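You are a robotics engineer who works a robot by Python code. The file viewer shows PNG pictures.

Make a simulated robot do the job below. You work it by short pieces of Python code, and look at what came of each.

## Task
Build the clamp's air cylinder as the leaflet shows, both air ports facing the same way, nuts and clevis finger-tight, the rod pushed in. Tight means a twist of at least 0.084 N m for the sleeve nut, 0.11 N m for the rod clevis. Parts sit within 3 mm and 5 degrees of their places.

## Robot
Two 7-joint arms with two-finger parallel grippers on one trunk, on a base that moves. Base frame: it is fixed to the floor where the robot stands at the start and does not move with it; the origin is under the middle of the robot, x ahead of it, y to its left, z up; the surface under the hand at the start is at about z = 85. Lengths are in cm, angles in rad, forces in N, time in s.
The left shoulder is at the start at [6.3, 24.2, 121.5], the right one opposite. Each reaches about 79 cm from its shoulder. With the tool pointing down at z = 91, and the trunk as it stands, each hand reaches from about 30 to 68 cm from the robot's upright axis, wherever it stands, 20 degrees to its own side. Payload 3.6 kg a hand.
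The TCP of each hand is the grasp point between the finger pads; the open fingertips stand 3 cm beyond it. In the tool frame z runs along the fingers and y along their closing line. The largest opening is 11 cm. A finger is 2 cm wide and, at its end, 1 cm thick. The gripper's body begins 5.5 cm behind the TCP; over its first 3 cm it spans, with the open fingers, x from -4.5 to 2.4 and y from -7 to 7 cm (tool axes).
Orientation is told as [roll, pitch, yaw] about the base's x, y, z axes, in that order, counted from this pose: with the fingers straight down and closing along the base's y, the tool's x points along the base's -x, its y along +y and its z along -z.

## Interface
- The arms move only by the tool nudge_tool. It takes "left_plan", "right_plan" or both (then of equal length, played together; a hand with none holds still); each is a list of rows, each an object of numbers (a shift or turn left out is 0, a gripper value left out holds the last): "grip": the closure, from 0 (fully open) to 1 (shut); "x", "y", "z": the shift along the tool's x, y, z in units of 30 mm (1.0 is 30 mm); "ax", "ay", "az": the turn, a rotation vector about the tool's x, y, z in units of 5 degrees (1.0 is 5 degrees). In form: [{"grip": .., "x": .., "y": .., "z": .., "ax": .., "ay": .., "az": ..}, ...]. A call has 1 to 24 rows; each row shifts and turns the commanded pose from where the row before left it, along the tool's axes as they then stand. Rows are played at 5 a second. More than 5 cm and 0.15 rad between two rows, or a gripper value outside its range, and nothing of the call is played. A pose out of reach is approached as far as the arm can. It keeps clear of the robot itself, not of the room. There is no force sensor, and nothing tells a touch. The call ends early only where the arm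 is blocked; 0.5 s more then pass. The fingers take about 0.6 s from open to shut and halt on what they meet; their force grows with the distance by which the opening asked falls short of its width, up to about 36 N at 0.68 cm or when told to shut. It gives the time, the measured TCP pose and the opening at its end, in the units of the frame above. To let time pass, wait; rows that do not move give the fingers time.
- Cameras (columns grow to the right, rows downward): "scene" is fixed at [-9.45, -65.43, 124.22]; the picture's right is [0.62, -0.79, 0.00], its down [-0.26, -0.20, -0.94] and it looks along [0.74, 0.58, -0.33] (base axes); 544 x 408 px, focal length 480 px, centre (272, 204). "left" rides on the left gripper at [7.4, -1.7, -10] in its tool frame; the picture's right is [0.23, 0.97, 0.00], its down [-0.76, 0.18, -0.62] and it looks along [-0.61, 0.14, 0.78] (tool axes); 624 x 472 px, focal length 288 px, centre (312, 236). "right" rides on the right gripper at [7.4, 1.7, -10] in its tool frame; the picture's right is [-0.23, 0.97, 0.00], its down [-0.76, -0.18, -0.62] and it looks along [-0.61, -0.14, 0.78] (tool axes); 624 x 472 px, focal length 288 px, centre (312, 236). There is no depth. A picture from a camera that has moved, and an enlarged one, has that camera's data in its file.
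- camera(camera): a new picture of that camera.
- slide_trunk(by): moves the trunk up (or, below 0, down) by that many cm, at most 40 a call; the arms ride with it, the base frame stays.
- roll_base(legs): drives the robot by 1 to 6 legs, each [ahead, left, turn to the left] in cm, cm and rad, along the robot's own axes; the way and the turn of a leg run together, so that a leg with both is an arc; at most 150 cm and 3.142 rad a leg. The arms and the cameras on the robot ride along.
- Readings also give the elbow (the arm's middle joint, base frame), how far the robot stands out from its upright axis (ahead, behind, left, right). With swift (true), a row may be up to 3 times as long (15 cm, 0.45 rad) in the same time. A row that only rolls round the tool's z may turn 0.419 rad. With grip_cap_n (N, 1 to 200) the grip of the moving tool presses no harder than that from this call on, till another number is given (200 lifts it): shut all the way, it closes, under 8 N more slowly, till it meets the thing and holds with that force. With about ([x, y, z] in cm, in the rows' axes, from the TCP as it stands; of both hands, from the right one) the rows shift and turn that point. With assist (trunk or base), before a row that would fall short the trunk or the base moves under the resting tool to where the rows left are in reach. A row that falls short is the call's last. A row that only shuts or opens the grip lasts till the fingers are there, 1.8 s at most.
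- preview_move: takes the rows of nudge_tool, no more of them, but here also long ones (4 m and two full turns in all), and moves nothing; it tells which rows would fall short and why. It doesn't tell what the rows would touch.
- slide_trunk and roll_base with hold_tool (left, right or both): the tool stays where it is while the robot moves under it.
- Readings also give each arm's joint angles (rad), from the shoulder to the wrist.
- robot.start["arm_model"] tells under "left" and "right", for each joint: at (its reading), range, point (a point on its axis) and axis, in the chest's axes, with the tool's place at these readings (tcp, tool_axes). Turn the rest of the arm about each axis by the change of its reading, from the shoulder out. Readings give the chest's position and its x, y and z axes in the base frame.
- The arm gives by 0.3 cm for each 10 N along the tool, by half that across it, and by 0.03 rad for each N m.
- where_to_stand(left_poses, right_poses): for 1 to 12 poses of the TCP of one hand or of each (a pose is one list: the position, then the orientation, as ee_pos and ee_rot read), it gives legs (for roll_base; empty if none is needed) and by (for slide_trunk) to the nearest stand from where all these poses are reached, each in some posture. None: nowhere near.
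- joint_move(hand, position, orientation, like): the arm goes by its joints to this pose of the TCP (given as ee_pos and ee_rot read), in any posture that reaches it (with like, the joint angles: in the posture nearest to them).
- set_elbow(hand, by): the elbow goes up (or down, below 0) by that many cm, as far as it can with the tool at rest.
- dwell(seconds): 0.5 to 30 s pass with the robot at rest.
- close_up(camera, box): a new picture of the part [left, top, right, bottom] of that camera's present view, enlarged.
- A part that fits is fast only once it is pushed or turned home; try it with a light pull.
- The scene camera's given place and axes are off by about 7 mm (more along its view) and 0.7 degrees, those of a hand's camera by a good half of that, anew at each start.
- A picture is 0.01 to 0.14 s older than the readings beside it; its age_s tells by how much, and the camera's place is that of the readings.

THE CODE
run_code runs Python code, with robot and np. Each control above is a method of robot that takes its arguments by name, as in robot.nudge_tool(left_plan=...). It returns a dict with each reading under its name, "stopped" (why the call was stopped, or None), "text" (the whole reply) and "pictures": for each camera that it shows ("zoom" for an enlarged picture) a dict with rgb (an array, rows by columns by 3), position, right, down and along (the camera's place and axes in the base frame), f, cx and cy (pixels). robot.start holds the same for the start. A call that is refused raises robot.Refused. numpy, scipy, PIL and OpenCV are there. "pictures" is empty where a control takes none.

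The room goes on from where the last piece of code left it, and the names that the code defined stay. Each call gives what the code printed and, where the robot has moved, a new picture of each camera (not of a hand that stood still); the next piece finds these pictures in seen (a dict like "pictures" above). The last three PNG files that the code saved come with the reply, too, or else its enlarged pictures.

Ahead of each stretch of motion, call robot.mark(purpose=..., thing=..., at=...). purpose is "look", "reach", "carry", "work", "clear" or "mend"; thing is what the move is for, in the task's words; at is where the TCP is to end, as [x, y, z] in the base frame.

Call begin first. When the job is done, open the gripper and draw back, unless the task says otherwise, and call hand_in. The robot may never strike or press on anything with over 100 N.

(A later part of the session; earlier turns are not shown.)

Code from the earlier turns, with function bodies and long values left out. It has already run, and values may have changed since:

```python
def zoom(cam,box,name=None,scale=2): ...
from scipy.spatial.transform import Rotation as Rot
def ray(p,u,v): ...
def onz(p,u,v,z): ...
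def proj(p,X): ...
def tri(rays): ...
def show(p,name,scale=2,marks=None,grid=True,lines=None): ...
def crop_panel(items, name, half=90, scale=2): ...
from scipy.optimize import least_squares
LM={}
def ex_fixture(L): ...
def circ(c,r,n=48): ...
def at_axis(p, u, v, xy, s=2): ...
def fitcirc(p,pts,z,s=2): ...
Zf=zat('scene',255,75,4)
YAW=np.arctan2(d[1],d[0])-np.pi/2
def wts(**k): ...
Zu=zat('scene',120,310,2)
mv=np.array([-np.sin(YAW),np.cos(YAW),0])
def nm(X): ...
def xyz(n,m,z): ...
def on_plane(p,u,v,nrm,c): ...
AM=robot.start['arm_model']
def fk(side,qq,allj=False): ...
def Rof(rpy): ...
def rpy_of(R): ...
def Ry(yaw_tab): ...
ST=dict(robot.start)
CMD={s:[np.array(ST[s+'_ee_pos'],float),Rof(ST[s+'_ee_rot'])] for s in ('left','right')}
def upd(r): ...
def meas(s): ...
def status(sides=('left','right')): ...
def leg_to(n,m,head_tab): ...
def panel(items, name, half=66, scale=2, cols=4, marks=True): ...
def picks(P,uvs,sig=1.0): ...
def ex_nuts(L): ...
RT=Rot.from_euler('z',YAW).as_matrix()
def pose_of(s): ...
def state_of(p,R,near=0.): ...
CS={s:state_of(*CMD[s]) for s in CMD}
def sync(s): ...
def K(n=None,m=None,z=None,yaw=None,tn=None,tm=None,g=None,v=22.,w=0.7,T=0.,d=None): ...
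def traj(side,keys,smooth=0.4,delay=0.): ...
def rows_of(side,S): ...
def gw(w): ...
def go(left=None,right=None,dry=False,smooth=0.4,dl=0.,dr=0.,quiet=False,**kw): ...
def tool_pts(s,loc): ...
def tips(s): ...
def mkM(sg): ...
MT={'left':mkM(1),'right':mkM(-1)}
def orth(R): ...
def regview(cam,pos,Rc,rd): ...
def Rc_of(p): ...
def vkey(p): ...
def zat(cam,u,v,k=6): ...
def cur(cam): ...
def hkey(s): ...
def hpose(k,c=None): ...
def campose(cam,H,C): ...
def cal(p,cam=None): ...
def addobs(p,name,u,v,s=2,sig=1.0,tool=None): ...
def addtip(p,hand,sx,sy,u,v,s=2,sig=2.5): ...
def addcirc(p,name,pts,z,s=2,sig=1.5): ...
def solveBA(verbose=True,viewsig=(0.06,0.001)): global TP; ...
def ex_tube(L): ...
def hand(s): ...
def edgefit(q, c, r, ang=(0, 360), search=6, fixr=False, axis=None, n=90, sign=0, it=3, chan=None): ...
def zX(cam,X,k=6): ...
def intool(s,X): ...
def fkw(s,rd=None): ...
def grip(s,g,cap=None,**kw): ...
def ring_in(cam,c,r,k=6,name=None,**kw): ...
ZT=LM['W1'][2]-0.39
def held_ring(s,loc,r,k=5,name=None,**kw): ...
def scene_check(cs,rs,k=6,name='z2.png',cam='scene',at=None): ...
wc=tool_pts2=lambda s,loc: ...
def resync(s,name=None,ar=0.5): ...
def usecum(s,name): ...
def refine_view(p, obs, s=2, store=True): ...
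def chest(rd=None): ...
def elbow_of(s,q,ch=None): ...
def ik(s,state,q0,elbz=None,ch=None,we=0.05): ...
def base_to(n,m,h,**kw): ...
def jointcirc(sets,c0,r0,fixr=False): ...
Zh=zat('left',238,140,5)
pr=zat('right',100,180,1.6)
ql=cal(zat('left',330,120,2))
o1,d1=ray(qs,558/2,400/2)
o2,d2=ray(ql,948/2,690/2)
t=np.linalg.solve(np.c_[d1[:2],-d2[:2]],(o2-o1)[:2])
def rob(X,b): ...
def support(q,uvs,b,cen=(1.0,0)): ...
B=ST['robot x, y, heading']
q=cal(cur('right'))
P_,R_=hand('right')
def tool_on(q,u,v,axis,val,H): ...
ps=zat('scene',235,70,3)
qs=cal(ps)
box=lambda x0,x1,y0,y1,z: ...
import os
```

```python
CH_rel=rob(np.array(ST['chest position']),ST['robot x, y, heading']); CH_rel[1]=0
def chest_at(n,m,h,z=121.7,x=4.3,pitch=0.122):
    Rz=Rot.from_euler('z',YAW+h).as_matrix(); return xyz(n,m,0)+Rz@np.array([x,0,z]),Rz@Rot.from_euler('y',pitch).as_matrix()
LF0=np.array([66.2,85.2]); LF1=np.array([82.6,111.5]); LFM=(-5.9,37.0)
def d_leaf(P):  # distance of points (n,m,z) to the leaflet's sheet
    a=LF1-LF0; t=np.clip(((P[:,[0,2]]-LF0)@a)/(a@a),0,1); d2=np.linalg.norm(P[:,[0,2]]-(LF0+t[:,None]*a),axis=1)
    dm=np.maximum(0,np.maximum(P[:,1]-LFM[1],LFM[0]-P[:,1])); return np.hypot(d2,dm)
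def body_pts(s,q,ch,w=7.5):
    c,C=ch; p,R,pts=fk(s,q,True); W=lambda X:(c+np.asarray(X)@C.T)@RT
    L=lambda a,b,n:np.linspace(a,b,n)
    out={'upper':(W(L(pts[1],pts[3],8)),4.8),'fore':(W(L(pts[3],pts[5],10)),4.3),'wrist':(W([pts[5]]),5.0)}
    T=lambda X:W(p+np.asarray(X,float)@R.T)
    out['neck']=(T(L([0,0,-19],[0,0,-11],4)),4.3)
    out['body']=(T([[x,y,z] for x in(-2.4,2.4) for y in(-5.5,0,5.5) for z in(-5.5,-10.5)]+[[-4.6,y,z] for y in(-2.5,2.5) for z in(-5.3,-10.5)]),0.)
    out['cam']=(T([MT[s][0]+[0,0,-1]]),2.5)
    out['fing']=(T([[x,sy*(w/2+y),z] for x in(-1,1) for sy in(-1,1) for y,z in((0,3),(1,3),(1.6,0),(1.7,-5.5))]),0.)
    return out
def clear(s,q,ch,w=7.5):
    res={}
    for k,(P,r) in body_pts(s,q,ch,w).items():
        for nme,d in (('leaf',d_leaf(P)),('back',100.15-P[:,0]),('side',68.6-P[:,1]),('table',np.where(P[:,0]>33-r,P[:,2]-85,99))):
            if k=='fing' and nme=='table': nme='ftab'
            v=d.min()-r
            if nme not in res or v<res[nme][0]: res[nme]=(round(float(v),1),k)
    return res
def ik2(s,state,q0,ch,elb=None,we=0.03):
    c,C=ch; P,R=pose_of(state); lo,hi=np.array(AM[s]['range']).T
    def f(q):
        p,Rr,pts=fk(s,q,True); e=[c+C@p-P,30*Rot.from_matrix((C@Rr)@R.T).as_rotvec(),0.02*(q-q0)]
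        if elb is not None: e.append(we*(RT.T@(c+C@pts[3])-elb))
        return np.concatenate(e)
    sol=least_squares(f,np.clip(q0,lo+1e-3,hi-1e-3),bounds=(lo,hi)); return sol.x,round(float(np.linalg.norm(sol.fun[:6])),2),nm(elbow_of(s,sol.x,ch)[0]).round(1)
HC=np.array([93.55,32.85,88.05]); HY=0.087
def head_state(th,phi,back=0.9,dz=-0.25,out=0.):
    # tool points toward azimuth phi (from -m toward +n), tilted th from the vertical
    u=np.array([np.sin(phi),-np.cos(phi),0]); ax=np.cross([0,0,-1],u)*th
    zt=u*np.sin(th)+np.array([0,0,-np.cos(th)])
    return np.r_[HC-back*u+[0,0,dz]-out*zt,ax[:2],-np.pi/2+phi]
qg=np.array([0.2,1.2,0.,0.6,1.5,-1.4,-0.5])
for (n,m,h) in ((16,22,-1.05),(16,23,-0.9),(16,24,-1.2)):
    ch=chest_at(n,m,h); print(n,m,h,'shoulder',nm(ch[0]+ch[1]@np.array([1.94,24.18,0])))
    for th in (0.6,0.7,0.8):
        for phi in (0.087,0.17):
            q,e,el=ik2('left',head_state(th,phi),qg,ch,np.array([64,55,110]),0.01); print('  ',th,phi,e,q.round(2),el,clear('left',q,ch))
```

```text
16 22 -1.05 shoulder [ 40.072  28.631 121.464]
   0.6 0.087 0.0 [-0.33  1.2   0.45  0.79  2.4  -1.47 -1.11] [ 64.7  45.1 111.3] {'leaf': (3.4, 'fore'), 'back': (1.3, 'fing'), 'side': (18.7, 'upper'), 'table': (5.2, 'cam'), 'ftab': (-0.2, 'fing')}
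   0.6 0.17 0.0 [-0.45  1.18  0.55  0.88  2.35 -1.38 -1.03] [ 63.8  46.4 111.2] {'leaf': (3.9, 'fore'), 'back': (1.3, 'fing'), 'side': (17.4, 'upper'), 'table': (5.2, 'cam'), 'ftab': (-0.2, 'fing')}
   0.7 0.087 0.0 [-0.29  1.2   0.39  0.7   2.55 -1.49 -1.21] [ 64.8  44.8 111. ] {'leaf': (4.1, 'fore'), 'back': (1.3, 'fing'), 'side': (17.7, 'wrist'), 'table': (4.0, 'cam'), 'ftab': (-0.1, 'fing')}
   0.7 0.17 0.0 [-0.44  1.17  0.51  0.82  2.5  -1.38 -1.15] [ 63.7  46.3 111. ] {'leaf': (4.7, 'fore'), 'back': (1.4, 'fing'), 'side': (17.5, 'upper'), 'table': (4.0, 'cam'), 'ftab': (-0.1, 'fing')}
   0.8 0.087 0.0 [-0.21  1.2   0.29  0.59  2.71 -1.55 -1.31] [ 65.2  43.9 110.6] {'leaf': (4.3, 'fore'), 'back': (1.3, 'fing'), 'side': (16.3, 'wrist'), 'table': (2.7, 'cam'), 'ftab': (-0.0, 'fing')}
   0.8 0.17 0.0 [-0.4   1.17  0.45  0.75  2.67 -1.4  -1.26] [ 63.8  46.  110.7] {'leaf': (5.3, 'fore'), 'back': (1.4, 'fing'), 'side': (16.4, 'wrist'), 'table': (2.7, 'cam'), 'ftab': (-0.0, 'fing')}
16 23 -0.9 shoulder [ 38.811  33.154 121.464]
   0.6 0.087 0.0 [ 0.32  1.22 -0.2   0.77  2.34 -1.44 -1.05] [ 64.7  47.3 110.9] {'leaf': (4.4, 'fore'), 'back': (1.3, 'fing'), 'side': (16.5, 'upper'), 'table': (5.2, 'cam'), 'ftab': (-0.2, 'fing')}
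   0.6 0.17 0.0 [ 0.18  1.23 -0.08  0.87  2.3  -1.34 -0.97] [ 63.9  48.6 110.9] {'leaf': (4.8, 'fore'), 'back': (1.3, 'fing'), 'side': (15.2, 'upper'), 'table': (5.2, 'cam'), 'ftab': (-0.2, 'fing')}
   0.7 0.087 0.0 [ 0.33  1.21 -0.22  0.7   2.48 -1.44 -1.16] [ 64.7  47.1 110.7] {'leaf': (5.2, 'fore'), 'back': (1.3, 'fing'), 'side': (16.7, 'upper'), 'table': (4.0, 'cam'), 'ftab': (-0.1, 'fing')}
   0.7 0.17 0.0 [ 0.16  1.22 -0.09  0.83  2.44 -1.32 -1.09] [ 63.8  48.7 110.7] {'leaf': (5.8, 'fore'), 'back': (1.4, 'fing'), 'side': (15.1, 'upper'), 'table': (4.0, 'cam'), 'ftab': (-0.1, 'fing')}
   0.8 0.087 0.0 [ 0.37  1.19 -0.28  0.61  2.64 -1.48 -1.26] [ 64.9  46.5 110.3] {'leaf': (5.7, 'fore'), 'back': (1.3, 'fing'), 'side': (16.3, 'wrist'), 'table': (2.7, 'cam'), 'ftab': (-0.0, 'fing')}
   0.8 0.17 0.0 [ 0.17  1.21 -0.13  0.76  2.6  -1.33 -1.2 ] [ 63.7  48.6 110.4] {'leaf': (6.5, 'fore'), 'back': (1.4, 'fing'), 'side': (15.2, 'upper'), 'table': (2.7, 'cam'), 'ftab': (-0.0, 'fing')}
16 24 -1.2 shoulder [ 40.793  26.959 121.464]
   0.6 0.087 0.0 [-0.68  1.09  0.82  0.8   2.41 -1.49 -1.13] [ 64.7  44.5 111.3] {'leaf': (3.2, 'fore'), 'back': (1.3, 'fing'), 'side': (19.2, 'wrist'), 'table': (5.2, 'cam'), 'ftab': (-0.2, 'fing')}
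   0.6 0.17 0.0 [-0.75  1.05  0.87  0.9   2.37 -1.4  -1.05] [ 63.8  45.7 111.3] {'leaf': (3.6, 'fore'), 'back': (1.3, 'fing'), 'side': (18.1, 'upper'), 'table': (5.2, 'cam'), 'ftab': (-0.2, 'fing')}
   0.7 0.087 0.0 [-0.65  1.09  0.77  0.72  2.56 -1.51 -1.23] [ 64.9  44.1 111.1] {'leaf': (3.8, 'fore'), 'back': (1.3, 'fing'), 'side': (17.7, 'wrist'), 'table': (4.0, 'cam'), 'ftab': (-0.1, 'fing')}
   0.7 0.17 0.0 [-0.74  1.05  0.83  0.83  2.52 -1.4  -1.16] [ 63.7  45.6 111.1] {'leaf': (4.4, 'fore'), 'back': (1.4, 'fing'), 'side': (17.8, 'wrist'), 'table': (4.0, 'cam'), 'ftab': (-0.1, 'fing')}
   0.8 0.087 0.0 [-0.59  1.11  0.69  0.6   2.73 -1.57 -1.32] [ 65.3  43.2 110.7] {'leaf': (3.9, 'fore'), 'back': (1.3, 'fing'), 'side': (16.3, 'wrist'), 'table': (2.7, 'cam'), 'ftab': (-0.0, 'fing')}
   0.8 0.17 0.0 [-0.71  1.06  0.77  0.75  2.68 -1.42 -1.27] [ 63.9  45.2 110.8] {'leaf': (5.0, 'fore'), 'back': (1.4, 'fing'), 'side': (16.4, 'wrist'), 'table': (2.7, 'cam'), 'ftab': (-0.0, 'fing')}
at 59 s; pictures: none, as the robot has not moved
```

```python
def base_path(n,m,h,N=8):
    leg=leg_to(n,m,h); x,y,hh=ST['robot x, y, heading']; out=[]
    for f in np.linspace(0,1,N+1)[1:]:
        th=leg[2]*f; M=np.array([[np.sin(th),-(1-np.cos(th))],[1-np.cos(th),np.sin(th)]])/leg[2]; d=M@leg[:2]
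        c,s=np.cos(hh),np.sin(hh); P=nm([x+c*d[0]-s*d[1],y+s*d[0]+c*d[1],0]); out.append((P[0],P[1],hh+th-YAW))
    return out
G0=head_state(0.7,0.1,dz=0.1); print(G0)
P1=G0.copy(); P1[:3]=[62,43,99]
q=np.array(ST['left_joint angles']); s0=CS['left'].copy()
for f in np.linspace(0,1,5)[1:]:
    q,e,el=ik2('left',s0+(P1-s0)*f,q,chest()); print(e,q.round(2),el,clear('left',q,chest()))
for ez in (None,108):
    qq=q.copy()
    if ez: qq,e,el=ik2('left',P1,qq,chest(),np.array([36,47,ez])); print('set',e,qq.round(2),el)
    for b in base_path(15.5,21,-0.95):
        ch=chest_at(*b); qq,e,el=ik2('left',P1,qq,ch); print(np.round(b,2),e,qq.round(2),el,clear('left',qq,ch)['side'])
    for st in ([70,43,98],[78,43,96],[85,42,94],[90,40.5,92.5],[92.7,38.5,91],G0[:3]):
        s=G0.copy(); s[:3]=st; qq,e,el=ik2('left',s,qq,ch); print(st,e,qq.round(2),el,clear('left',qq,ch))
```

```text
[93.46  33.746 88.15  -0.697 -0.07  -1.471]
0.0 [ 1.89  1.03 -1.58  1.45  2.21 -1.64  0.32] [ 29.5  54.4 125.1] {'leaf': (15.9, 'fing'), 'back': (32.7, 'fing'), 'side': (9.4, 'upper'), 'table': (31.7, 'body'), 'ftab': (24.3, 'fing')}
0.0 [ 1.73  1.03 -1.5   1.36  2.34 -1.62 -0.12] [ 29.9  54.3 122.4] {'leaf': (13.0, 'fing'), 'back': (32.3, 'fing'), 'side': (9.5, 'upper'), 'table': (26.7, 'body'), 'ftab': (19.6, 'fing')}
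0.0 [ 1.56  0.99 -1.42  1.24  2.49 -1.65 -0.57] [ 30.7  53.8 119.5] {'leaf': (9.6, 'fing'), 'back': (32.4, 'fing'), 'side': (10.0, 'upper'), 'table': (21.6, 'body'), 'ftab': (15.1, 'fing')}
0.0 [ 1.4   0.91 -1.32  1.05  2.65 -1.74 -1.  ] [ 32.1  52.4 116.1] {'leaf': (6.9, 'fing'), 'back': (32.8, 'fing'), 'side': (8.4, 'wrist'), 'table': (15.2, 'cam'), 'ftab': (11.1, 'fing')}
[10.32  4.57 -0.02] 0.0 [ 1.34  1.15 -1.31  1.27  2.64 -1.61 -0.99] [ 32.   55.7 116.9] (8.1, 'upper')
[10.08  7.11 -0.15] 0.0 [ 1.28  1.38 -1.33  1.46  2.64 -1.46 -1.01] [ 32.5  58.6 118.6] (5.2, 'upper')
[10.18  9.66 -0.28] 0.0 [ 1.23  1.61 -1.38  1.62  2.66 -1.31 -1.07] [ 33.4  60.7 121.2] (3.1, 'upper')
[10.62 12.17 -0.42] 0.0 [ 1.23  1.83 -1.48  1.77  2.69 -1.17 -1.16] [ 34.6  61.8 124. ] (2.0, 'upper')
[11.38 14.6  -0.55] 0.0 [ 1.26  2.04 -1.6   1.89  2.72 -1.07 -1.24] [ 35.7  62.3 126.2] (1.5, 'upper')
[12.47 16.91 -0.68] 0.0 [ 1.29  2.25 -1.72  1.99  2.73 -1.01 -1.31] [ 36.6  62.2 127.8] (1.6, 'upper')
[13.85 19.06 -0.82] 0.0 [ 1.32  2.46 -1.83  2.07  2.73 -0.99 -1.37] [ 37.1  61.5 128.9] (2.3, 'upper')
[15.5  21.   -0.95] 1.86 [ 1.2   2.57 -1.94  2.1   2.86 -0.88 -1.59] [ 41.5  59.3 132.2] (4.5, 'upper')
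[70, 43, 98] 0.0 [ 1.32  2.43 -1.88  1.88  2.86 -1.01 -1.45] [ 45.2  59.8 128.7] {'leaf': (3.8, 'fing'), 'back': (24.8, 'fing'), 'side': (4.0, 'upper'), 'table': (14.2, 'cam'), 'ftab': (10.1, 'fing')}
[78, 43, 96] 0.0 [ 1.47  2.2  -1.9   1.56  2.86 -1.14 -1.36] [ 51.4  58.5 124.1] {'leaf': (3.2, 'fing'), 'back': (16.8, 'fing'), 'side': (5.3, 'upper'), 'table': (12.2, 'cam'), 'ftab': (8.1, 'fing')}
[85, 42, 94] 0.0 [ 1.72  1.98 -2.04  1.21  2.86 -1.29 -1.31] [ 57.2  55.3 119.8] {'leaf': (7.1, 'body'), 'back': (9.8, 'fing'), 'side': (8.5, 'upper'), 'table': (10.2, 'cam'), 'ftab': (6.1, 'fing')}
[90, 40.5, 92.5] 0.0 [ 2.22  1.82 -2.44  0.88  2.86 -1.44 -1.29] [ 61.5  51.  116.6] {'leaf': (9.7, 'body'), 'back': (4.8, 'fing'), 'side': (10.9, 'wrist'), 'table': (8.7, 'cam'), 'ftab': (4.6, 'fing')}
[92.7, 38.5, 91] 1.9 [ 2.3   1.77 -2.57  0.89  2.86 -1.33 -1.3 ] [ 62.5  49.9 116.8] {'leaf': (8.9, 'fore'), 'back': (3.4, 'fing'), 'side': (13.3, 'wrist'), 'table': (8.2, 'cam'), 'ftab': (3.8, 'fing')}
[93.46  33.746 88.15 ] 3.67 [ 2.16  1.71 -2.57  1.05  2.86 -1.07 -1.33] [ 63.3  49.2 118.1] {'leaf': (5.1, 'fore'), 'back': (3.7, 'fing'), 'side': (14.6, 'upper'), 'table': (6.6, 'cam'), 'ftab': (1.9, 'fing')}
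set 0.0 [ 0.99  0.61 -0.23  1.05  2.28 -2.44 -0.53] [ 33.9  46.8 106.9]
[10.32  4.57 -0.02] 0.0 [ 0.78  0.77 -0.11  1.27  2.34 -2.37 -0.46] [ 33.5  49.8 105.4] (8.4, 'wrist')
[10.08  7.11 -0.15] 0.0 [ 0.51  0.88  0.11  1.46  2.37 -2.3  -0.41] [ 33.5  52.5 104.3] (8.4, 'wrist')
[10.18  9.66 -0.28] 0.0 [ 0.19  0.89  0.43  1.62  2.39 -2.28 -0.35] [ 33.8  54.1 103.1] (8.4, 'wrist')
[10.62 12.17 -0.42] 0.0 [-0.08  0.83  0.74  1.77  2.43 -2.32 -0.28] [ 34.3  54.8 101.9] (8.4, 'wrist')
[11.38 14.6  -0.55] 0.0 [-0.3   0.72  1.01  1.89  2.47 -2.35 -0.22] [ 34.7  55.  100.9] (8.4, 'wrist')
[12.47 16.91 -0.68] 0.0 [-0.46  0.58  1.23  1.99  2.52 -2.38 -0.2 ] [ 34.9  54.9 100.5] (8.4, 'wrist')
[13.85 19.06 -0.82] 0.0 [-0.59  0.42  1.41  2.07  2.57 -2.39 -0.2 ] [ 34.9  54.3 100.5] (8.4, 'wrist')
[15.5  21.   -0.95] 0.0 [-0.68  0.24  1.56  2.13  2.62 -2.4  -0.23] [ 34.8  53.3 100.9] (8.4, 'wrist')
[70, 43, 98] 0.0 [-0.55  0.46  1.47  1.88  2.51 -2.42 -0.25] [ 42.6  52.9 100.5] {'leaf': (3.8, 'fing'), 'back': (24.8, 'fing'), 'side': (8.4, 'wrist'), 'table': (10.7, 'upper'), 'ftab': (10.1, 'fing')}
[78, 43, 96] 0.0 [-0.36  0.65  1.36  1.56  2.35 -2.44 -0.35] [ 50.   50.5 100.6] {'leaf': (3.2, 'fing'), 'back': (16.8, 'fing'), 'side': (8.4, 'wrist'), 'table': (10.8, 'upper'), 'ftab': (8.1, 'fing')}
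[85, 42, 94] 0.0 [-0.11  0.8   1.24  1.21  2.13 -2.39 -0.53] [ 56.4  47.1 102.1] {'leaf': (7.1, 'body'), 'back': (9.8, 'fing'), 'side': (9.4, 'wrist'), 'table': (10.2, 'cam'), 'ftab': (6.1, 'fing')}
[90, 40.5, 92.5] 0.0 [ 0.11  0.93  1.09  0.88  1.92 -2.24 -0.77] [ 61.1  44.6 105. ] {'leaf': (7.9, 'fore'), 'back': (4.8, 'fing'), 'side': (10.9, 'wrist'), 'table': (8.7, 'cam'), 'ftab': (4.6, 'fing')}
[92.7, 38.5, 91] 0.0 [ 0.3   1.    0.92  0.64  1.78 -2.09 -0.95] [ 63.8  42.5 107.3] {'leaf': (5.3, 'fore'), 'back': (2.1, 'fing'), 'side': (12.9, 'wrist'), 'table': (7.2, 'cam'), 'ftab': (3.1, 'fing')}
[93.46  33.746 88.15 ] 0.0 [ 0.41  0.94  0.81  0.63  1.68 -1.96 -1.  ] [ 64.1  39.9 105.9] {'leaf': (1.4, 'fore'), 'back': (1.3, 'fing'), 'side': (17.7, 'wrist'), 'table': (4.3, 'cam'), 'ftab': (0.2, 'fing')}
at 59 s; pictures: none, as the robot has not moved
```

```python
robot.mark(purpose='reach',thing='cylinder head',at=list(xyz(*G0[:3])))
P1[:3]=[62,44,99]
def KS(s,**k): return K(s[0],s[1],s[2],yaw=s[5],tn=s[3],tm=s[4],**k)
lk=[KS(P1,g=gw(7.4))]
r=go(lk,dry=True)
if 'every row' in r['text']: r=go(lk); print(ST['stands out'])
```

```text
rows 13 every row is in reach
>> ["left joints allow a turn about the tool's z of: [2.618, -4.189]"]
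left nm [62.069 43.78  99.25 ] err [ 0.069 -0.22   0.25 ] roterr [-0.    -0.005  0.   ] yawT -1.475 w 7.45 q [1.405, 0.913, -1.309, 1.021, 2.655, -1.773, -1.011] elb [ 32.1  52.4 116.1]
t 61.9 stopped None chest [ 15.268   2.932 121.75 ]
[61.7, 31.7, 54.4, 33.7]
at 62 s; pictures: scene, left
```

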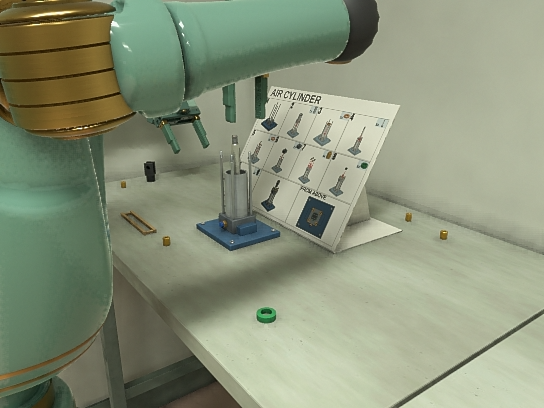

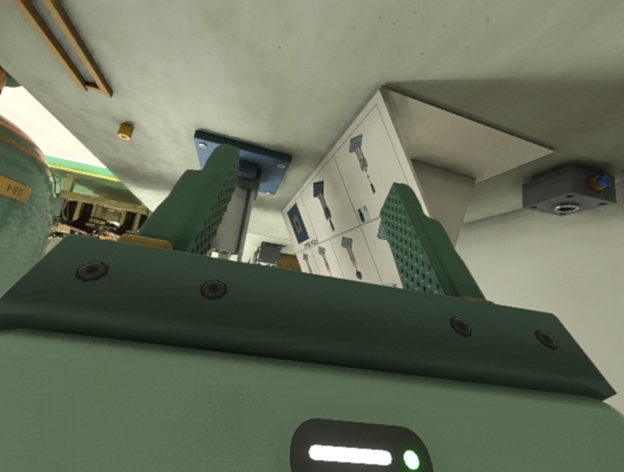

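```python
Zh2=zat('left',570,190,5); show(Zh2,'z1.png')
PB=panel([('left',n,LM[n]) for n in ('N1','lfL','sFL','sBL','wB','wF')],'z2.png',half=72,cols=3)
APP=([70,44,98],[78,44,96],[85,42.5,94],[90,40.5,92.5],[92.7,38.5,91],G0[:3])
for ez in (113,111,109.5):
    qq=np.array(ST['left_joint angles']); 
    for z in np.linspace(116,ez,4): qq,e,el=ik('left',P1,qq,z,we=0.5)
    print('set',ez,qq.round(2),el.round(1)); side=99
    for b in base_path(15.5,21,-0.95,12):
        ch=chest_at(*b); qq,e,el=ik2('left',P1,qq,ch); side=min(side,clear('left',qq,ch)['side'][0])
    print(' after base',qq.round(2),el,side)
    for st in APP:
        s=G0.copy(); s[:3]=st; qq,e,el=ik2('left',s,qq,ch)
    print(' grasp',e,qq.round(2),el,clear('left',qq,ch))
```

```text
set 113 [ 1.22  0.85 -0.93  1.01  2.51 -1.95 -0.88] [ 32.2  51.4 113. ]
 after base [ 1.22  2.57 -1.95  2.07  2.86 -0.92 -1.59] [ 41.4  59.5 131.8] 2.3
 grasp 3.67 [ 2.16  1.71 -2.57  1.05  2.86 -1.07 -1.33] [ 63.3  49.2 118.1] {'leaf': (5.1, 'fore'), 'back': (3.7, 'fing'), 'side': (14.6, 'upper'), 'table': (6.6, 'cam'), 'ftab': (1.9, 'fing')}
set 111 [ 1.13  0.79 -0.7   1.01  2.42 -2.09 -0.78] [ 32.5  50.4 111. ]
 after base [ 1.22  2.57 -1.95  2.07  2.86 -0.92 -1.59] [ 41.4  59.5 131.8] 2.3
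 grasp 3.67 [ 2.16  1.71 -2.57  1.05  2.86 -1.07 -1.33] [ 63.3  49.2 118.1] {'leaf': (5.1, 'fore'), 'back': (3.7, 'fing'), 'side': (14.6, 'upper'), 'table': (6.6, 'cam'), 'ftab': (1.9, 'fing')}
set 109.5 [ 1.07  0.73 -0.52  1.01  2.36 -2.21 -0.7 ] [ 32.9  49.3 109.5]
 after base [-0.85  0.25  1.51  2.1   2.54 -2.15 -0.46] [ 33.2  55.9 104.7] 5.3
 grasp 0.0 [ 0.3   1.01  0.59  0.63  1.92 -1.83 -1.03] [ 63.9  41.8 106.9] {'leaf': (2.5, 'fore'), 'back': (1.3, 'fing'), 'side': (17.7, 'wrist'), 'table': (4.3, 'cam'), 'ftab': (0.2, 'fing')}
at 62 s; pictures: z1.png, z2.png
```

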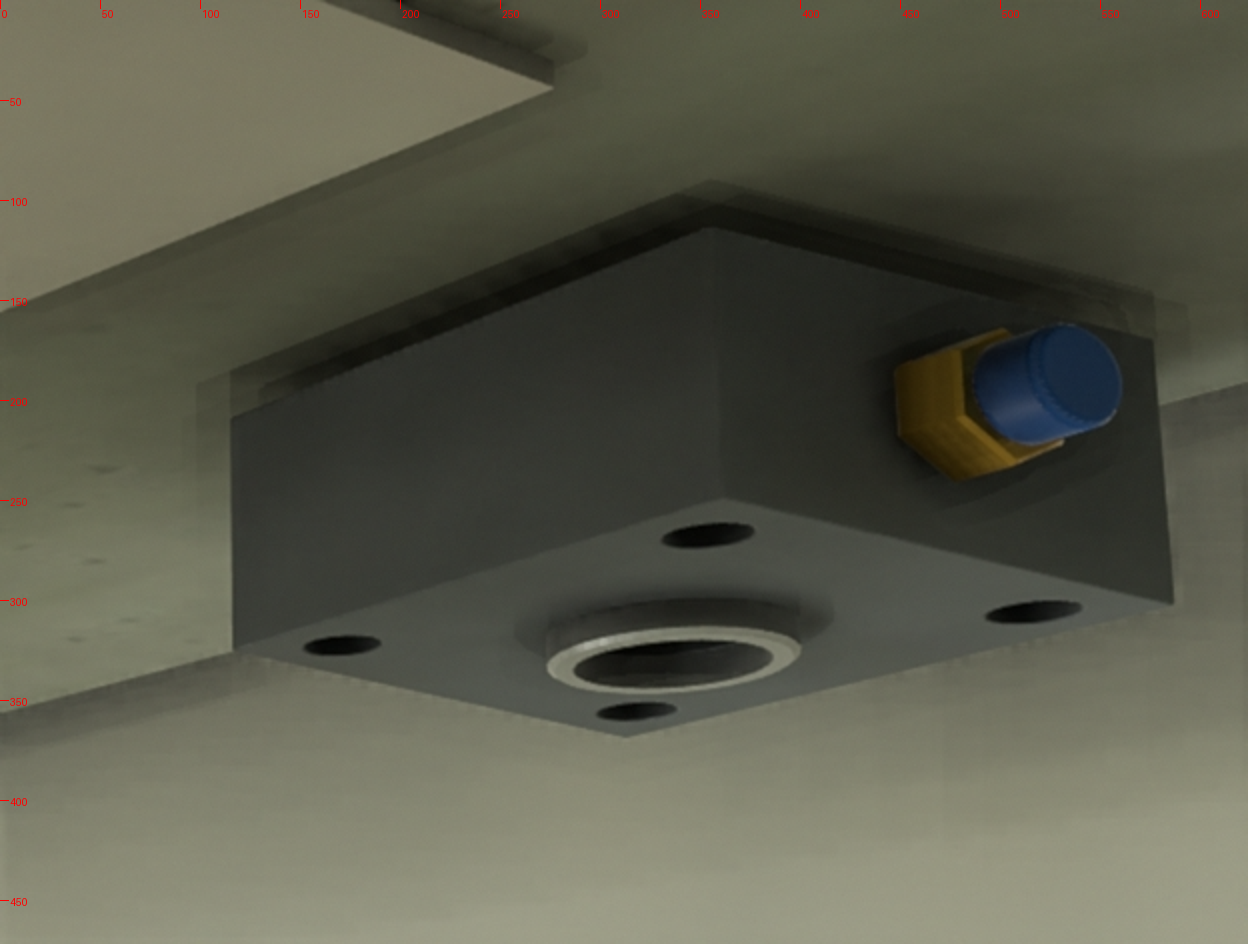

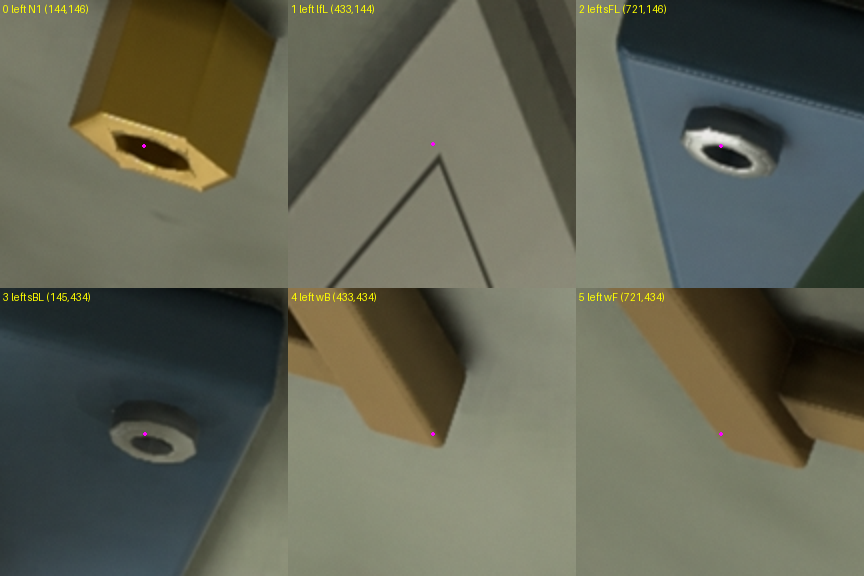

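```python
picks(PB[:4],[(152,152),(440,156),(728,156),(152,445)],sig=1.5); solveBA(verbose=1)
qa,qb=cal(Zh),cal(Zh2)
for n,a,b in (('hFL',(629,562),(708,535)),('hBL',(684,727),(1033,611)),('cFL',(668,530),(725,498)),('cBL',(737,752),(1174,603)),('boss',(540,660),(673,659)),('botFL',(687,402),(711,225)),('stand',(714,238),(554,89))):
    X,e=tri([ray(qa,a[0]/2,a[1]/2),ray(qb,b[0]/2,b[1]/2)]); print(n,nm(X),np.round(e,3))
r=robot.set_elbow(hand='left',by=-8.0); upd(r); status(('left',)); print([l for l in r['text'].split('\n')][:2])
```

```text
scene [-0.803 -0.117  0.504] [-6.1 10.7  5.2 -1.4] sd [0.1  0.11 0.26] [1.  1.1 0.7 2.8]
left [-0.109  0.452  0.467] [ 0.7 -2.6 -0.8 -0.6] sd [0.02 0.04 0.07] [1.  1.  0.8 1.6]
right [ 0.361 -0.061 -0.371] [ 2.4 -0.9  0.6 -1.5] sd [0.02 0.04 0.08] [0.8 0.9 0.9 1.5]
TP [0.969 2.997 0.076] rms cm 0.015256139568530874 norm 0.40586395820983484
hFL [90.673 34.816 88.613] [0.041 0.041]
hBL [94.757 35.166 88.602] [0.05 0.05]
cFL [89.759 35.592 88.692] [0.06 0.06]
cBL [95.268 36.053 88.656] [0.059 0.059]
boss [92.834 33.014 88.982] [0.036 0.036]
botFL [89.919 35.472 85.631] [0.051 0.051]
stand [86.571 36.338 85.483] [0.046 0.046]
left nm [62.072 43.802 99.29 ] err [ 0.072 -0.198  0.29 ] roterr [ 0.002 -0.004  0.004] yawT -1.47 w 7.45 q [1.052, 0.705, -0.436, 1.023, 2.332, -2.271, -0.653] elb [ 33.   49.1 108.9]
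t 63.5 stopped None chest [ 15.268   2.932 121.7  ]
['t: 63.5', 'left_ee_pos: [71.98, 24.3, 99.29]']
at 63 s; pictures: scene
```

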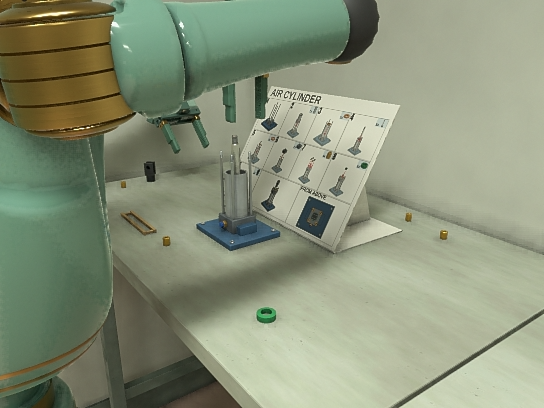

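```python
HC=np.array([92.95,33.0,88.47]); G0=head_state(0.7,0.087,back=0.9,dz=-0.1); print(G0)
qq=np.array(ST['left_joint angles'])
for b in base_path(15.3,21,-0.95,12):
    ch=chest_at(*b); qq,e,el=ik2('left',P1,qq,ch)
print(qq.round(2),el)
if qq[0]<0:
    r=base_to(15.3,21,-0.95,hold_tool='left'); print(r['text']); status()
```

```text
[92.872 33.897 88.37  -0.697 -0.061 -1.484]
[-0.8   0.25  1.53  2.09  2.56 -2.22 -0.4 ] [ 33.6  55.3 103.6]
base [10.144  8.096  0.   ] -0.17206522971088484 None [51.2, 31.9, 61.9, 33.7]
t: 66.4
left_ee_pos: [72.19, 24.28, 99.11]
left_ee_rot: [0.003, -0.701, -1.769]
left_gripper_width: 7.45
left_joint angles: [0.466, 1.101, -0.084, 1.464, 2.414, -1.965, -0.632]
left_elbow: [47.02, 45.08, 108.39]
right_ee_pos: [52.3, -15.58, 112.47]
right_ee_rot: [-0.001, 0.002, -2.153]
right_gripper_width: 5.12
right_joint angles: [1.812, 0.199, -1.391, 1.562, -2.239, 2.215, -0.845]
right_elbow: [33.11, -36.43, 125.54]
trunk travel left (down, up): [-32.9, 43.4]
robot x, y, heading: [12.03, 4.87, -0.461]
stands out: [51.2, 31.9, 61.9, 33.7]
chest position: [15.78, 2.81, 121.54]
chest axes: [[0.8901, -0.4387, -0.1234], [0.4421, 0.897, -0.0001], [0.1107, -0.0544, 0.9924]]
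cut short: leg 1
left nm [62.279 43.843 99.11 ] err [ 0.053 -0.037 -0.044] roterr [-0.     0.001 -0.001] yawT -1.48 w 7.45 q [0.466, 1.101, -0.084, 1.464, 2.414, -1.965, -0.632] elb [ 32.2  56.6 108.4]
right nm [ 54.571  -0.032 112.47 ] err [ 0.05   0.024 -0.1  ] roterr [-0.  0.  0.] yawT -1.864 w 5.12 q [1.812, 0.199, -1.391, 1.562, -2.239, 2.215, -0.845] elb [ 42.1 -25.5 125.5]
t 66.4 stopped None chest [ 14.325   7.19  121.54 ]
at 66 s; pictures: scene, right
```

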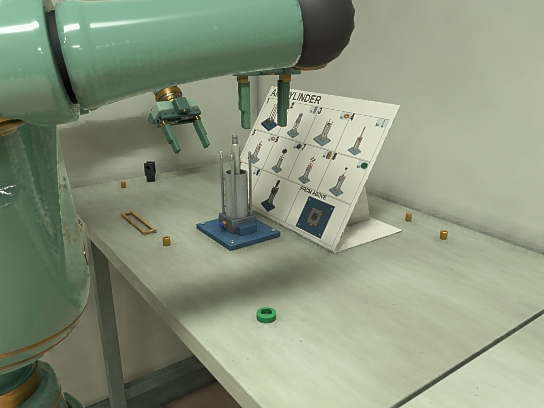

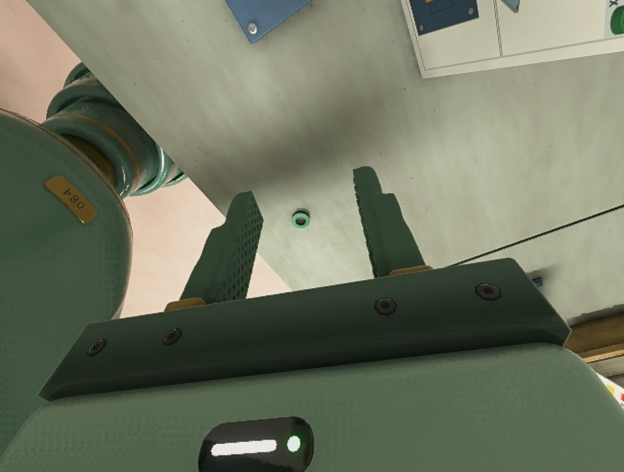

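```python
qq=np.array(ST['left_joint angles'])
for b in base_path(15.3,21,-0.95,8):
    ch=chest_at(*b); qq,e,el=ik2('left',P1,qq,ch); print(np.round(b,2),e,qq.round(2),el)
r=base_to(15.3,21,-0.95,hold_tool='left'); print(r['text'].split('\n')[-1]); status()
```

```text
[10.21  9.88 -0.27] 0.0 [ 0.1   1.09  0.3   1.6   2.39 -1.96 -0.58] [ 32.5  57.9 107.8]
[10.46 11.64 -0.37] 0.0 [-0.16  1.    0.61  1.7   2.39 -2.02 -0.5 ] [ 32.9  58.1 106.1]
[10.87 13.37 -0.46] 0.0 [-0.34  0.9   0.85  1.8   2.4  -2.08 -0.44] [ 33.3  58.  104.8]
[11.45 15.06 -0.56] 0.0 [-0.48  0.78  1.04  1.88  2.43 -2.13 -0.4 ] [ 33.5  57.8 103.9]
[12.19 16.68 -0.66] 0.0 [-0.59  0.66  1.19  1.95  2.45 -2.16 -0.37] [ 33.7  57.5 103.4]
[13.09 18.22 -0.76] 0.0 [-0.68  0.53  1.32  2.01  2.48 -2.18 -0.37] [ 33.7  57.1 103.3]
[14.13 19.66 -0.85] 0.0 [-0.75  0.39  1.43  2.06  2.52 -2.19 -0.39] [ 33.6  56.3 103.4]
[15.3  21.   -0.95] 0.0 [-0.81  0.25  1.52  2.09  2.55 -2.21 -0.41] [ 33.5  55.4 103.8]
base [15.215 20.902  0.   ] -0.9360652297108849 None [51.1, 32.3, 62.9, 33.7]
chest axes: [[0.3375, -0.9332, -0.1231], [0.9404, 0.3401, 0.0002], [0.0417, -0.1158, 0.9924]]
left nm [61.854 44.853 99.12 ] err [-0.02   0.069 -0.024] roterr [-0.001 -0.    -0.001] yawT -1.47 w 7.45 q [-0.878, 0.271, 1.508, 2.08, 2.536, -2.11, -0.489] elb [ 32.6  56.6 105.3]
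right nm [ 41.731 -15.586 112.66 ] err [ 0.014 -0.019  0.027] roterr [-0.     0.001 -0.   ] yawT -2.63 w 5.12 q [1.812, 0.199, -1.391, 1.562, -2.239, 2.215, -0.845] elb [ 15.2 -25.4 125.4]
t 73.0 stopped None chest [ 17.694  17.476 121.5  ]
at 73 s; pictures: scene, right, left
```

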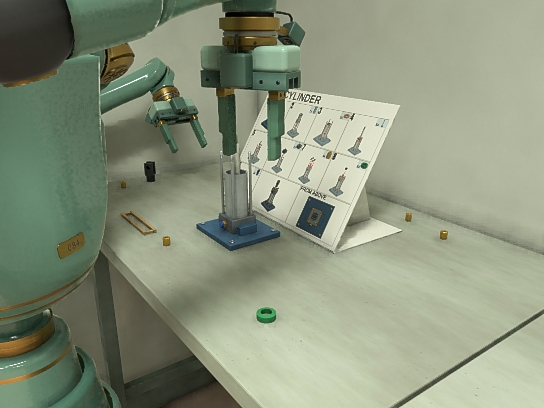

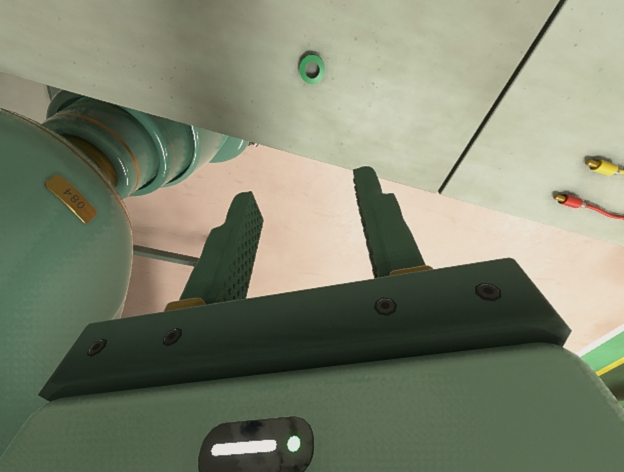

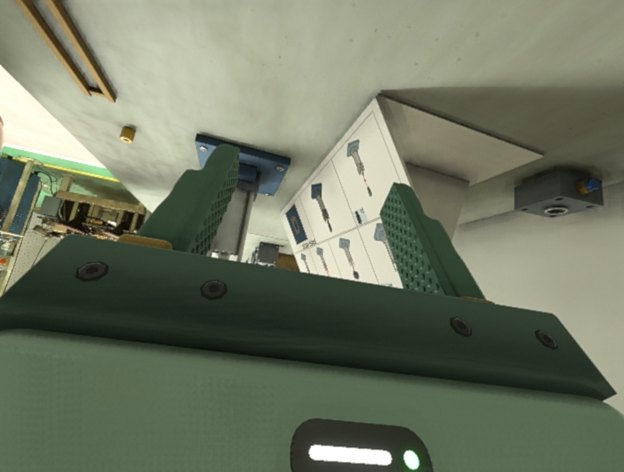

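```python
def sim(s,keys,q=None,ch=None,w=7.5,every=3,smooth=0.4,verbose=True):
    q=np.array(ST[s+'_joint angles']) if q is None else q; ch=ch or chest(); S=keys if isinstance(keys,np.ndarray) else traj(s,keys,smooth); worst={}
    for i,st in enumerate(S):
        q,e,el=ik2(s,st[:6],q,ch); c=clear(s,q,ch,w)
        for k,v in c.items():
            if k not in worst or v[0]<worst[k][0]: worst[k]=v
        if verbose and (i%every==0 or i==len(S)-1): print(st[:3].round(1),e,q.round(2),el,{k:c[k] for k in ('leaf','back','side')})
    print('worst',worst); return q
PRE=head_state(0.7,0.087,back=0.9,dz=-0.1,out=6.0); PRE[0]-=0.0; print(PRE)
lk=[KS(np.r_[76,44,96.5,G0[3:]],v=20),K(87,42,94.5,v=16),KS(PRE,v=9)]
qq=sim('left',lk+[KS(G0,v=6)])
r=go(lk+[KS(G0,v=6)],dry=True)
```

```text
[92.536 37.747 92.959 -0.697 -0.061 -1.484]
[62.8 44.7 99. ] 0.0 [-0.86  0.3   1.49  2.05  2.52 -2.11 -0.49] [ 33.8  56.7 105.1] {'leaf': (7.5, 'fing'), 'back': (31.9, 'fing'), 'side': (6.7, 'wrist')}
[73.  44.2 97.1] 0.0 [-0.71  0.59  1.37  1.72  2.4  -2.09 -0.53] [ 43.8  56.1 104.5] {'leaf': (4.9, 'fing'), 'back': (21.7, 'fing'), 'side': (7.3, 'wrist')}
[82.5 42.8 95.3] 0.0 [-0.49  0.85  1.19  1.32  2.29 -2.06 -0.66] [ 52.9  53.1 105.5] {'leaf': (5.9, 'fing'), 'back': (12.3, 'fing'), 'side': (8.6, 'wrist')}
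[88.9 40.5 94. ] 0.0 [-0.21  1.04  0.92  0.96  2.2  -1.98 -0.82] [ 59.1  49.3 107.6] {'leaf': (8.3, 'body'), 'back': (5.8, 'fing'), 'side': (10.9, 'wrist')}
[92.4 37.6 92.6] 0.0 [ 0.12  1.11  0.63  0.72  2.13 -1.91 -0.94] [ 62.7  45.5 108.9] {'leaf': (6.7, 'fore'), 'back': (2.4, 'fing'), 'side': (13.8, 'wrist')}
[92.7 35.4 90.1] 0.0 [ 0.22  1.07  0.54  0.68  2.06 -1.84 -0.99] [ 63.2  43.9 107.9] {'leaf': (4.6, 'fore'), 'back': (2.0, 'fing'), 'side': (16.1, 'wrist')}
[92.9 33.9 88.4] 0.0 [ 0.29  1.04  0.49  0.65  2.01 -1.8  -1.03] [ 63.4  42.7 107.2] {'leaf': (3.3, 'fore'), 'back': (1.9, 'fing'), 'side': (17.5, 'wrist')}
worst {'leaf': (3.3, 'fore'), 'back': (1.9, 'fing'), 'side': (6.7, 'wrist'), 'table': (4.5, 'cam'), 'ftab': (0.4, 'fing')}
rows 19 every row is in reach
at 73 s; pictures: scene
```

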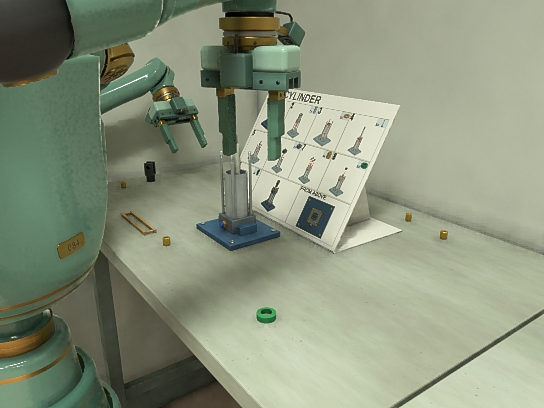

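```python
r=go(lk)
def head_lines(c,yaw,q):
    Rz=Rot.from_euler('z',YAW+yaw).as_matrix(); L=[]
    for dz in (0,-3.05): L.append(proj(q,[c+Rz@np.array([a*2.77,b*2.77,dz]) for a,b in((1,1),(1,-1),(-1,-1),(-1,1),(1,1))]))
    for a in(1,-1):
        for b in(1,-1): L.append(proj(q,circ(c+Rz@np.array([a*2.048,b*2.048,0]),0.35)))
    return L
pl=zX('left',xyz(*HC)-[0,0,1],2.6); show(pl,'z1.png',lines=head_lines(xyz(*HC),HY,cal(pl)))
show(zat('scene',330,120,2.5),'z2.png')
```

```text
>> ["left joints allow a turn about the tool's z of: [2.094, -4.189]"]
left nm [92.46  37.948 92.93 ] err [-0.076  0.201 -0.029] roterr [-0.002  0.004  0.001] yawT -1.48 w 7.45 q [0.112, 1.131, 0.613, 0.698, 2.162, -1.913, -0.948] elb [ 63.   45.5 109.5]
t 76.1 stopped None chest [ 17.814  17.387 121.43 ]
at 76 s; pictures: scene, left, z1.png, z2.png
```

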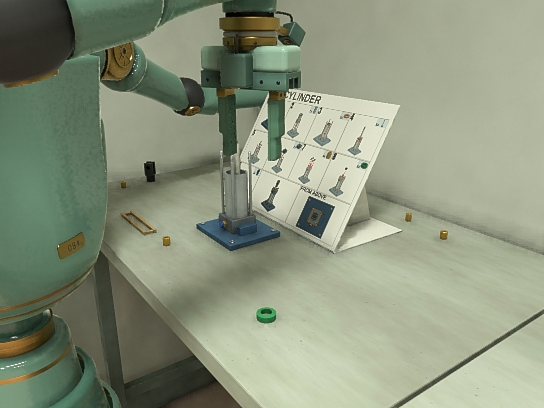

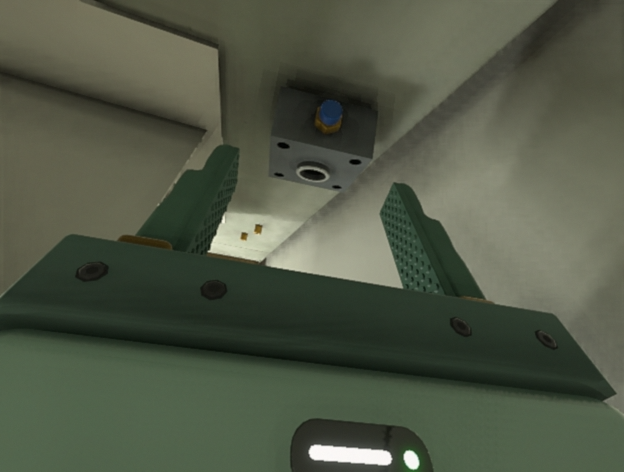

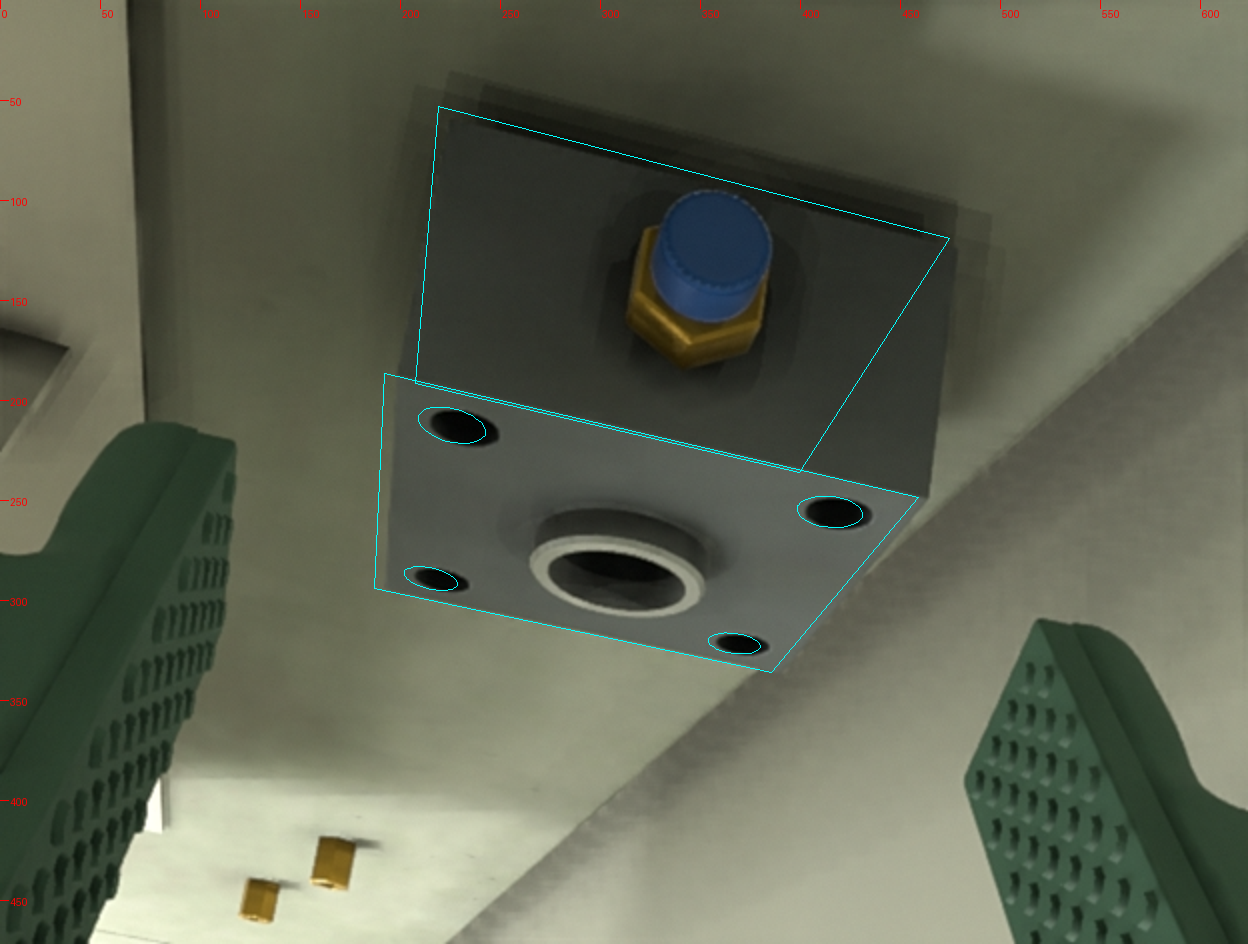

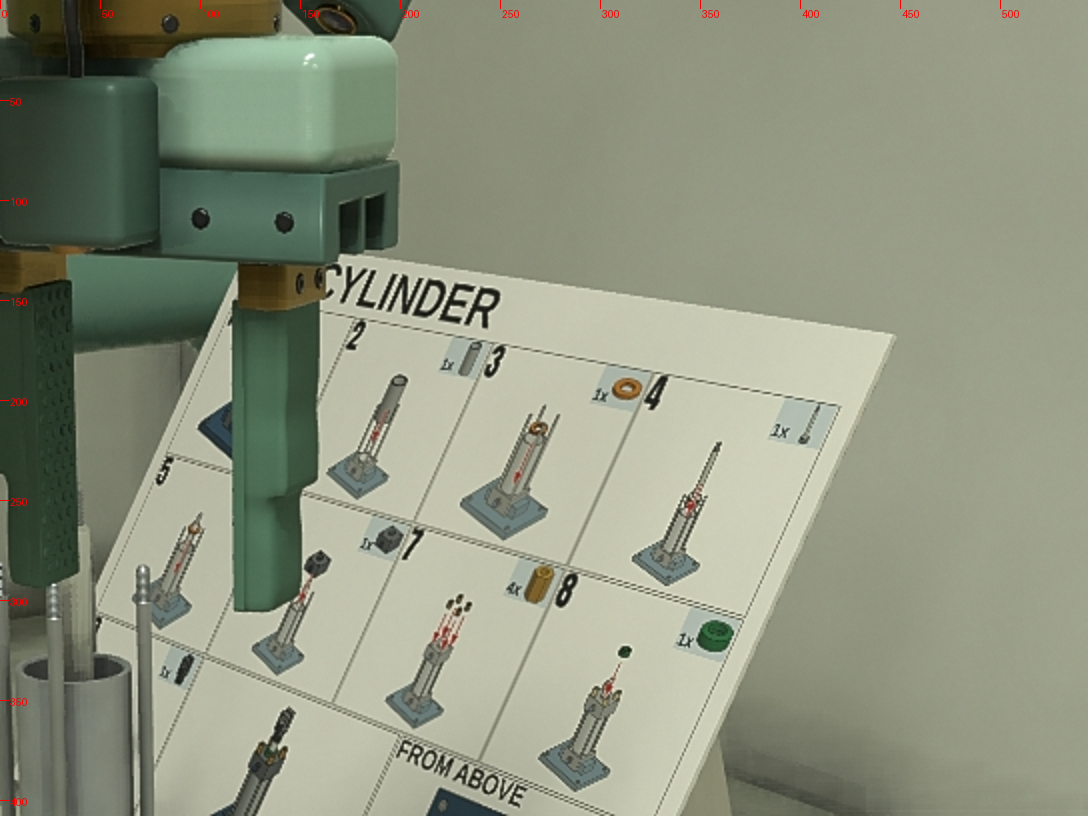

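```python
def fit_head(sets,c0,R0_,dims=(2.76,3.0),free_dims=False,tilt_sig=0.003):
    # sets: list of (calibrated picture, [(kind,sx,sy,u,v)])
    def pt(k,sx,sy,a,h): return {'h':[sx*2.047,sy*2.047,0],'t':[sx*a,sy*a,0],'b':[sx*a,sy*a,-h],'boss':[0,0,0.4]}[k]
    def f(x):
        R=Rot.from_rotvec(x[3:6]).as_matrix()@R0_; e=[]
        for q,obs in sets:
            for k,sx,sy,u,v in obs:
                X=x[:3]+R@np.array(pt(k,sx,sy,x[6],x[7])); e+=list((proj(q,X)-[u/2,v/2])/q['f']*((X-q['position'])@q['along'])/0.015)
        return np.r_[e,x[3:5]/tilt_sig,(x[6:]-dims)/(0.2 if free_dims else 0.005)]
    s=least_squares(f,np.r_[c0,0,0,0,dims],x_scale=[.1]*3+[.01]*3+[.1]*2); x=s.x
    return x[:3],Rot.from_rotvec(x[3:6]).as_matrix()@R0_,x[6:],np.abs(s.fun[:-4]).max()*0.015
RzT=lambda a:Rot.from_euler('z',YAW+a).as_matrix()
obs1=[('h',-1,-1,461,428),('h',-1,1,836,513),('h',1,-1,438,580),('h',1,1,741,644),('t',-1,-1,395,375),('t',-1,1,928,499),('t',1,-1,385,589),('b',-1,1,958,250),('b',-1,-1,448,117),('boss',0,0,617,576)]
c,RH,dims,e=fit_head([(cal(pl),obs1)],xyz(*HC),RzT(-np.pi/2+HY),free_dims=True); print(nm(c),Rot.from_matrix(RT.T@RH).as_euler('xyz'),dims,e)
HC=nm(c); HY=Rot.from_matrix(RT.T@RH).as_euler('xyz')[2]+np.pi/2; HD=tuple(dims)
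G0=head_state(0.7,HY,back=0.9,dz=-0.1); print(G0)
print(nm(hand('left')[0]-CMD['left'][0]))
r=go([KS(G0+[0.04,-0.08,0,0,0,0],v=5)])
pl2=zX('left',xyz(*HC)-[0,0,1],1.8); show(pl2,'z1.png',lines=head_lines(xyz(*HC),HY,cal(pl2))); print(intool('left',c))
```

```text
[93.067 32.944 88.423] [ 0.001  0.    -1.482] [2.776 2.946] 0.0490714604843274
[92.987 33.841 88.323 -0.697 -0.062 -1.482]
[-0.029  0.174 -0.074]
>> ["left joints allow a turn about the tool's z of: [1.92, -4.189]"]
left nm [93.097 33.912 88.32 ] err [ 0.069  0.151 -0.003] roterr [ 0.001  0.003 -0.002] yawT -1.482 w 7.45 q [0.3, 1.051, 0.452, 0.621, 2.03, -1.791, -1.044] elb [ 63.7  42.6 107.6]
t 78.2 stopped None chest [ 17.817  17.377 121.43 ]
[-0.733 -0.067  0.497]
at 78 s; pictures: scene, left, z1.png
```

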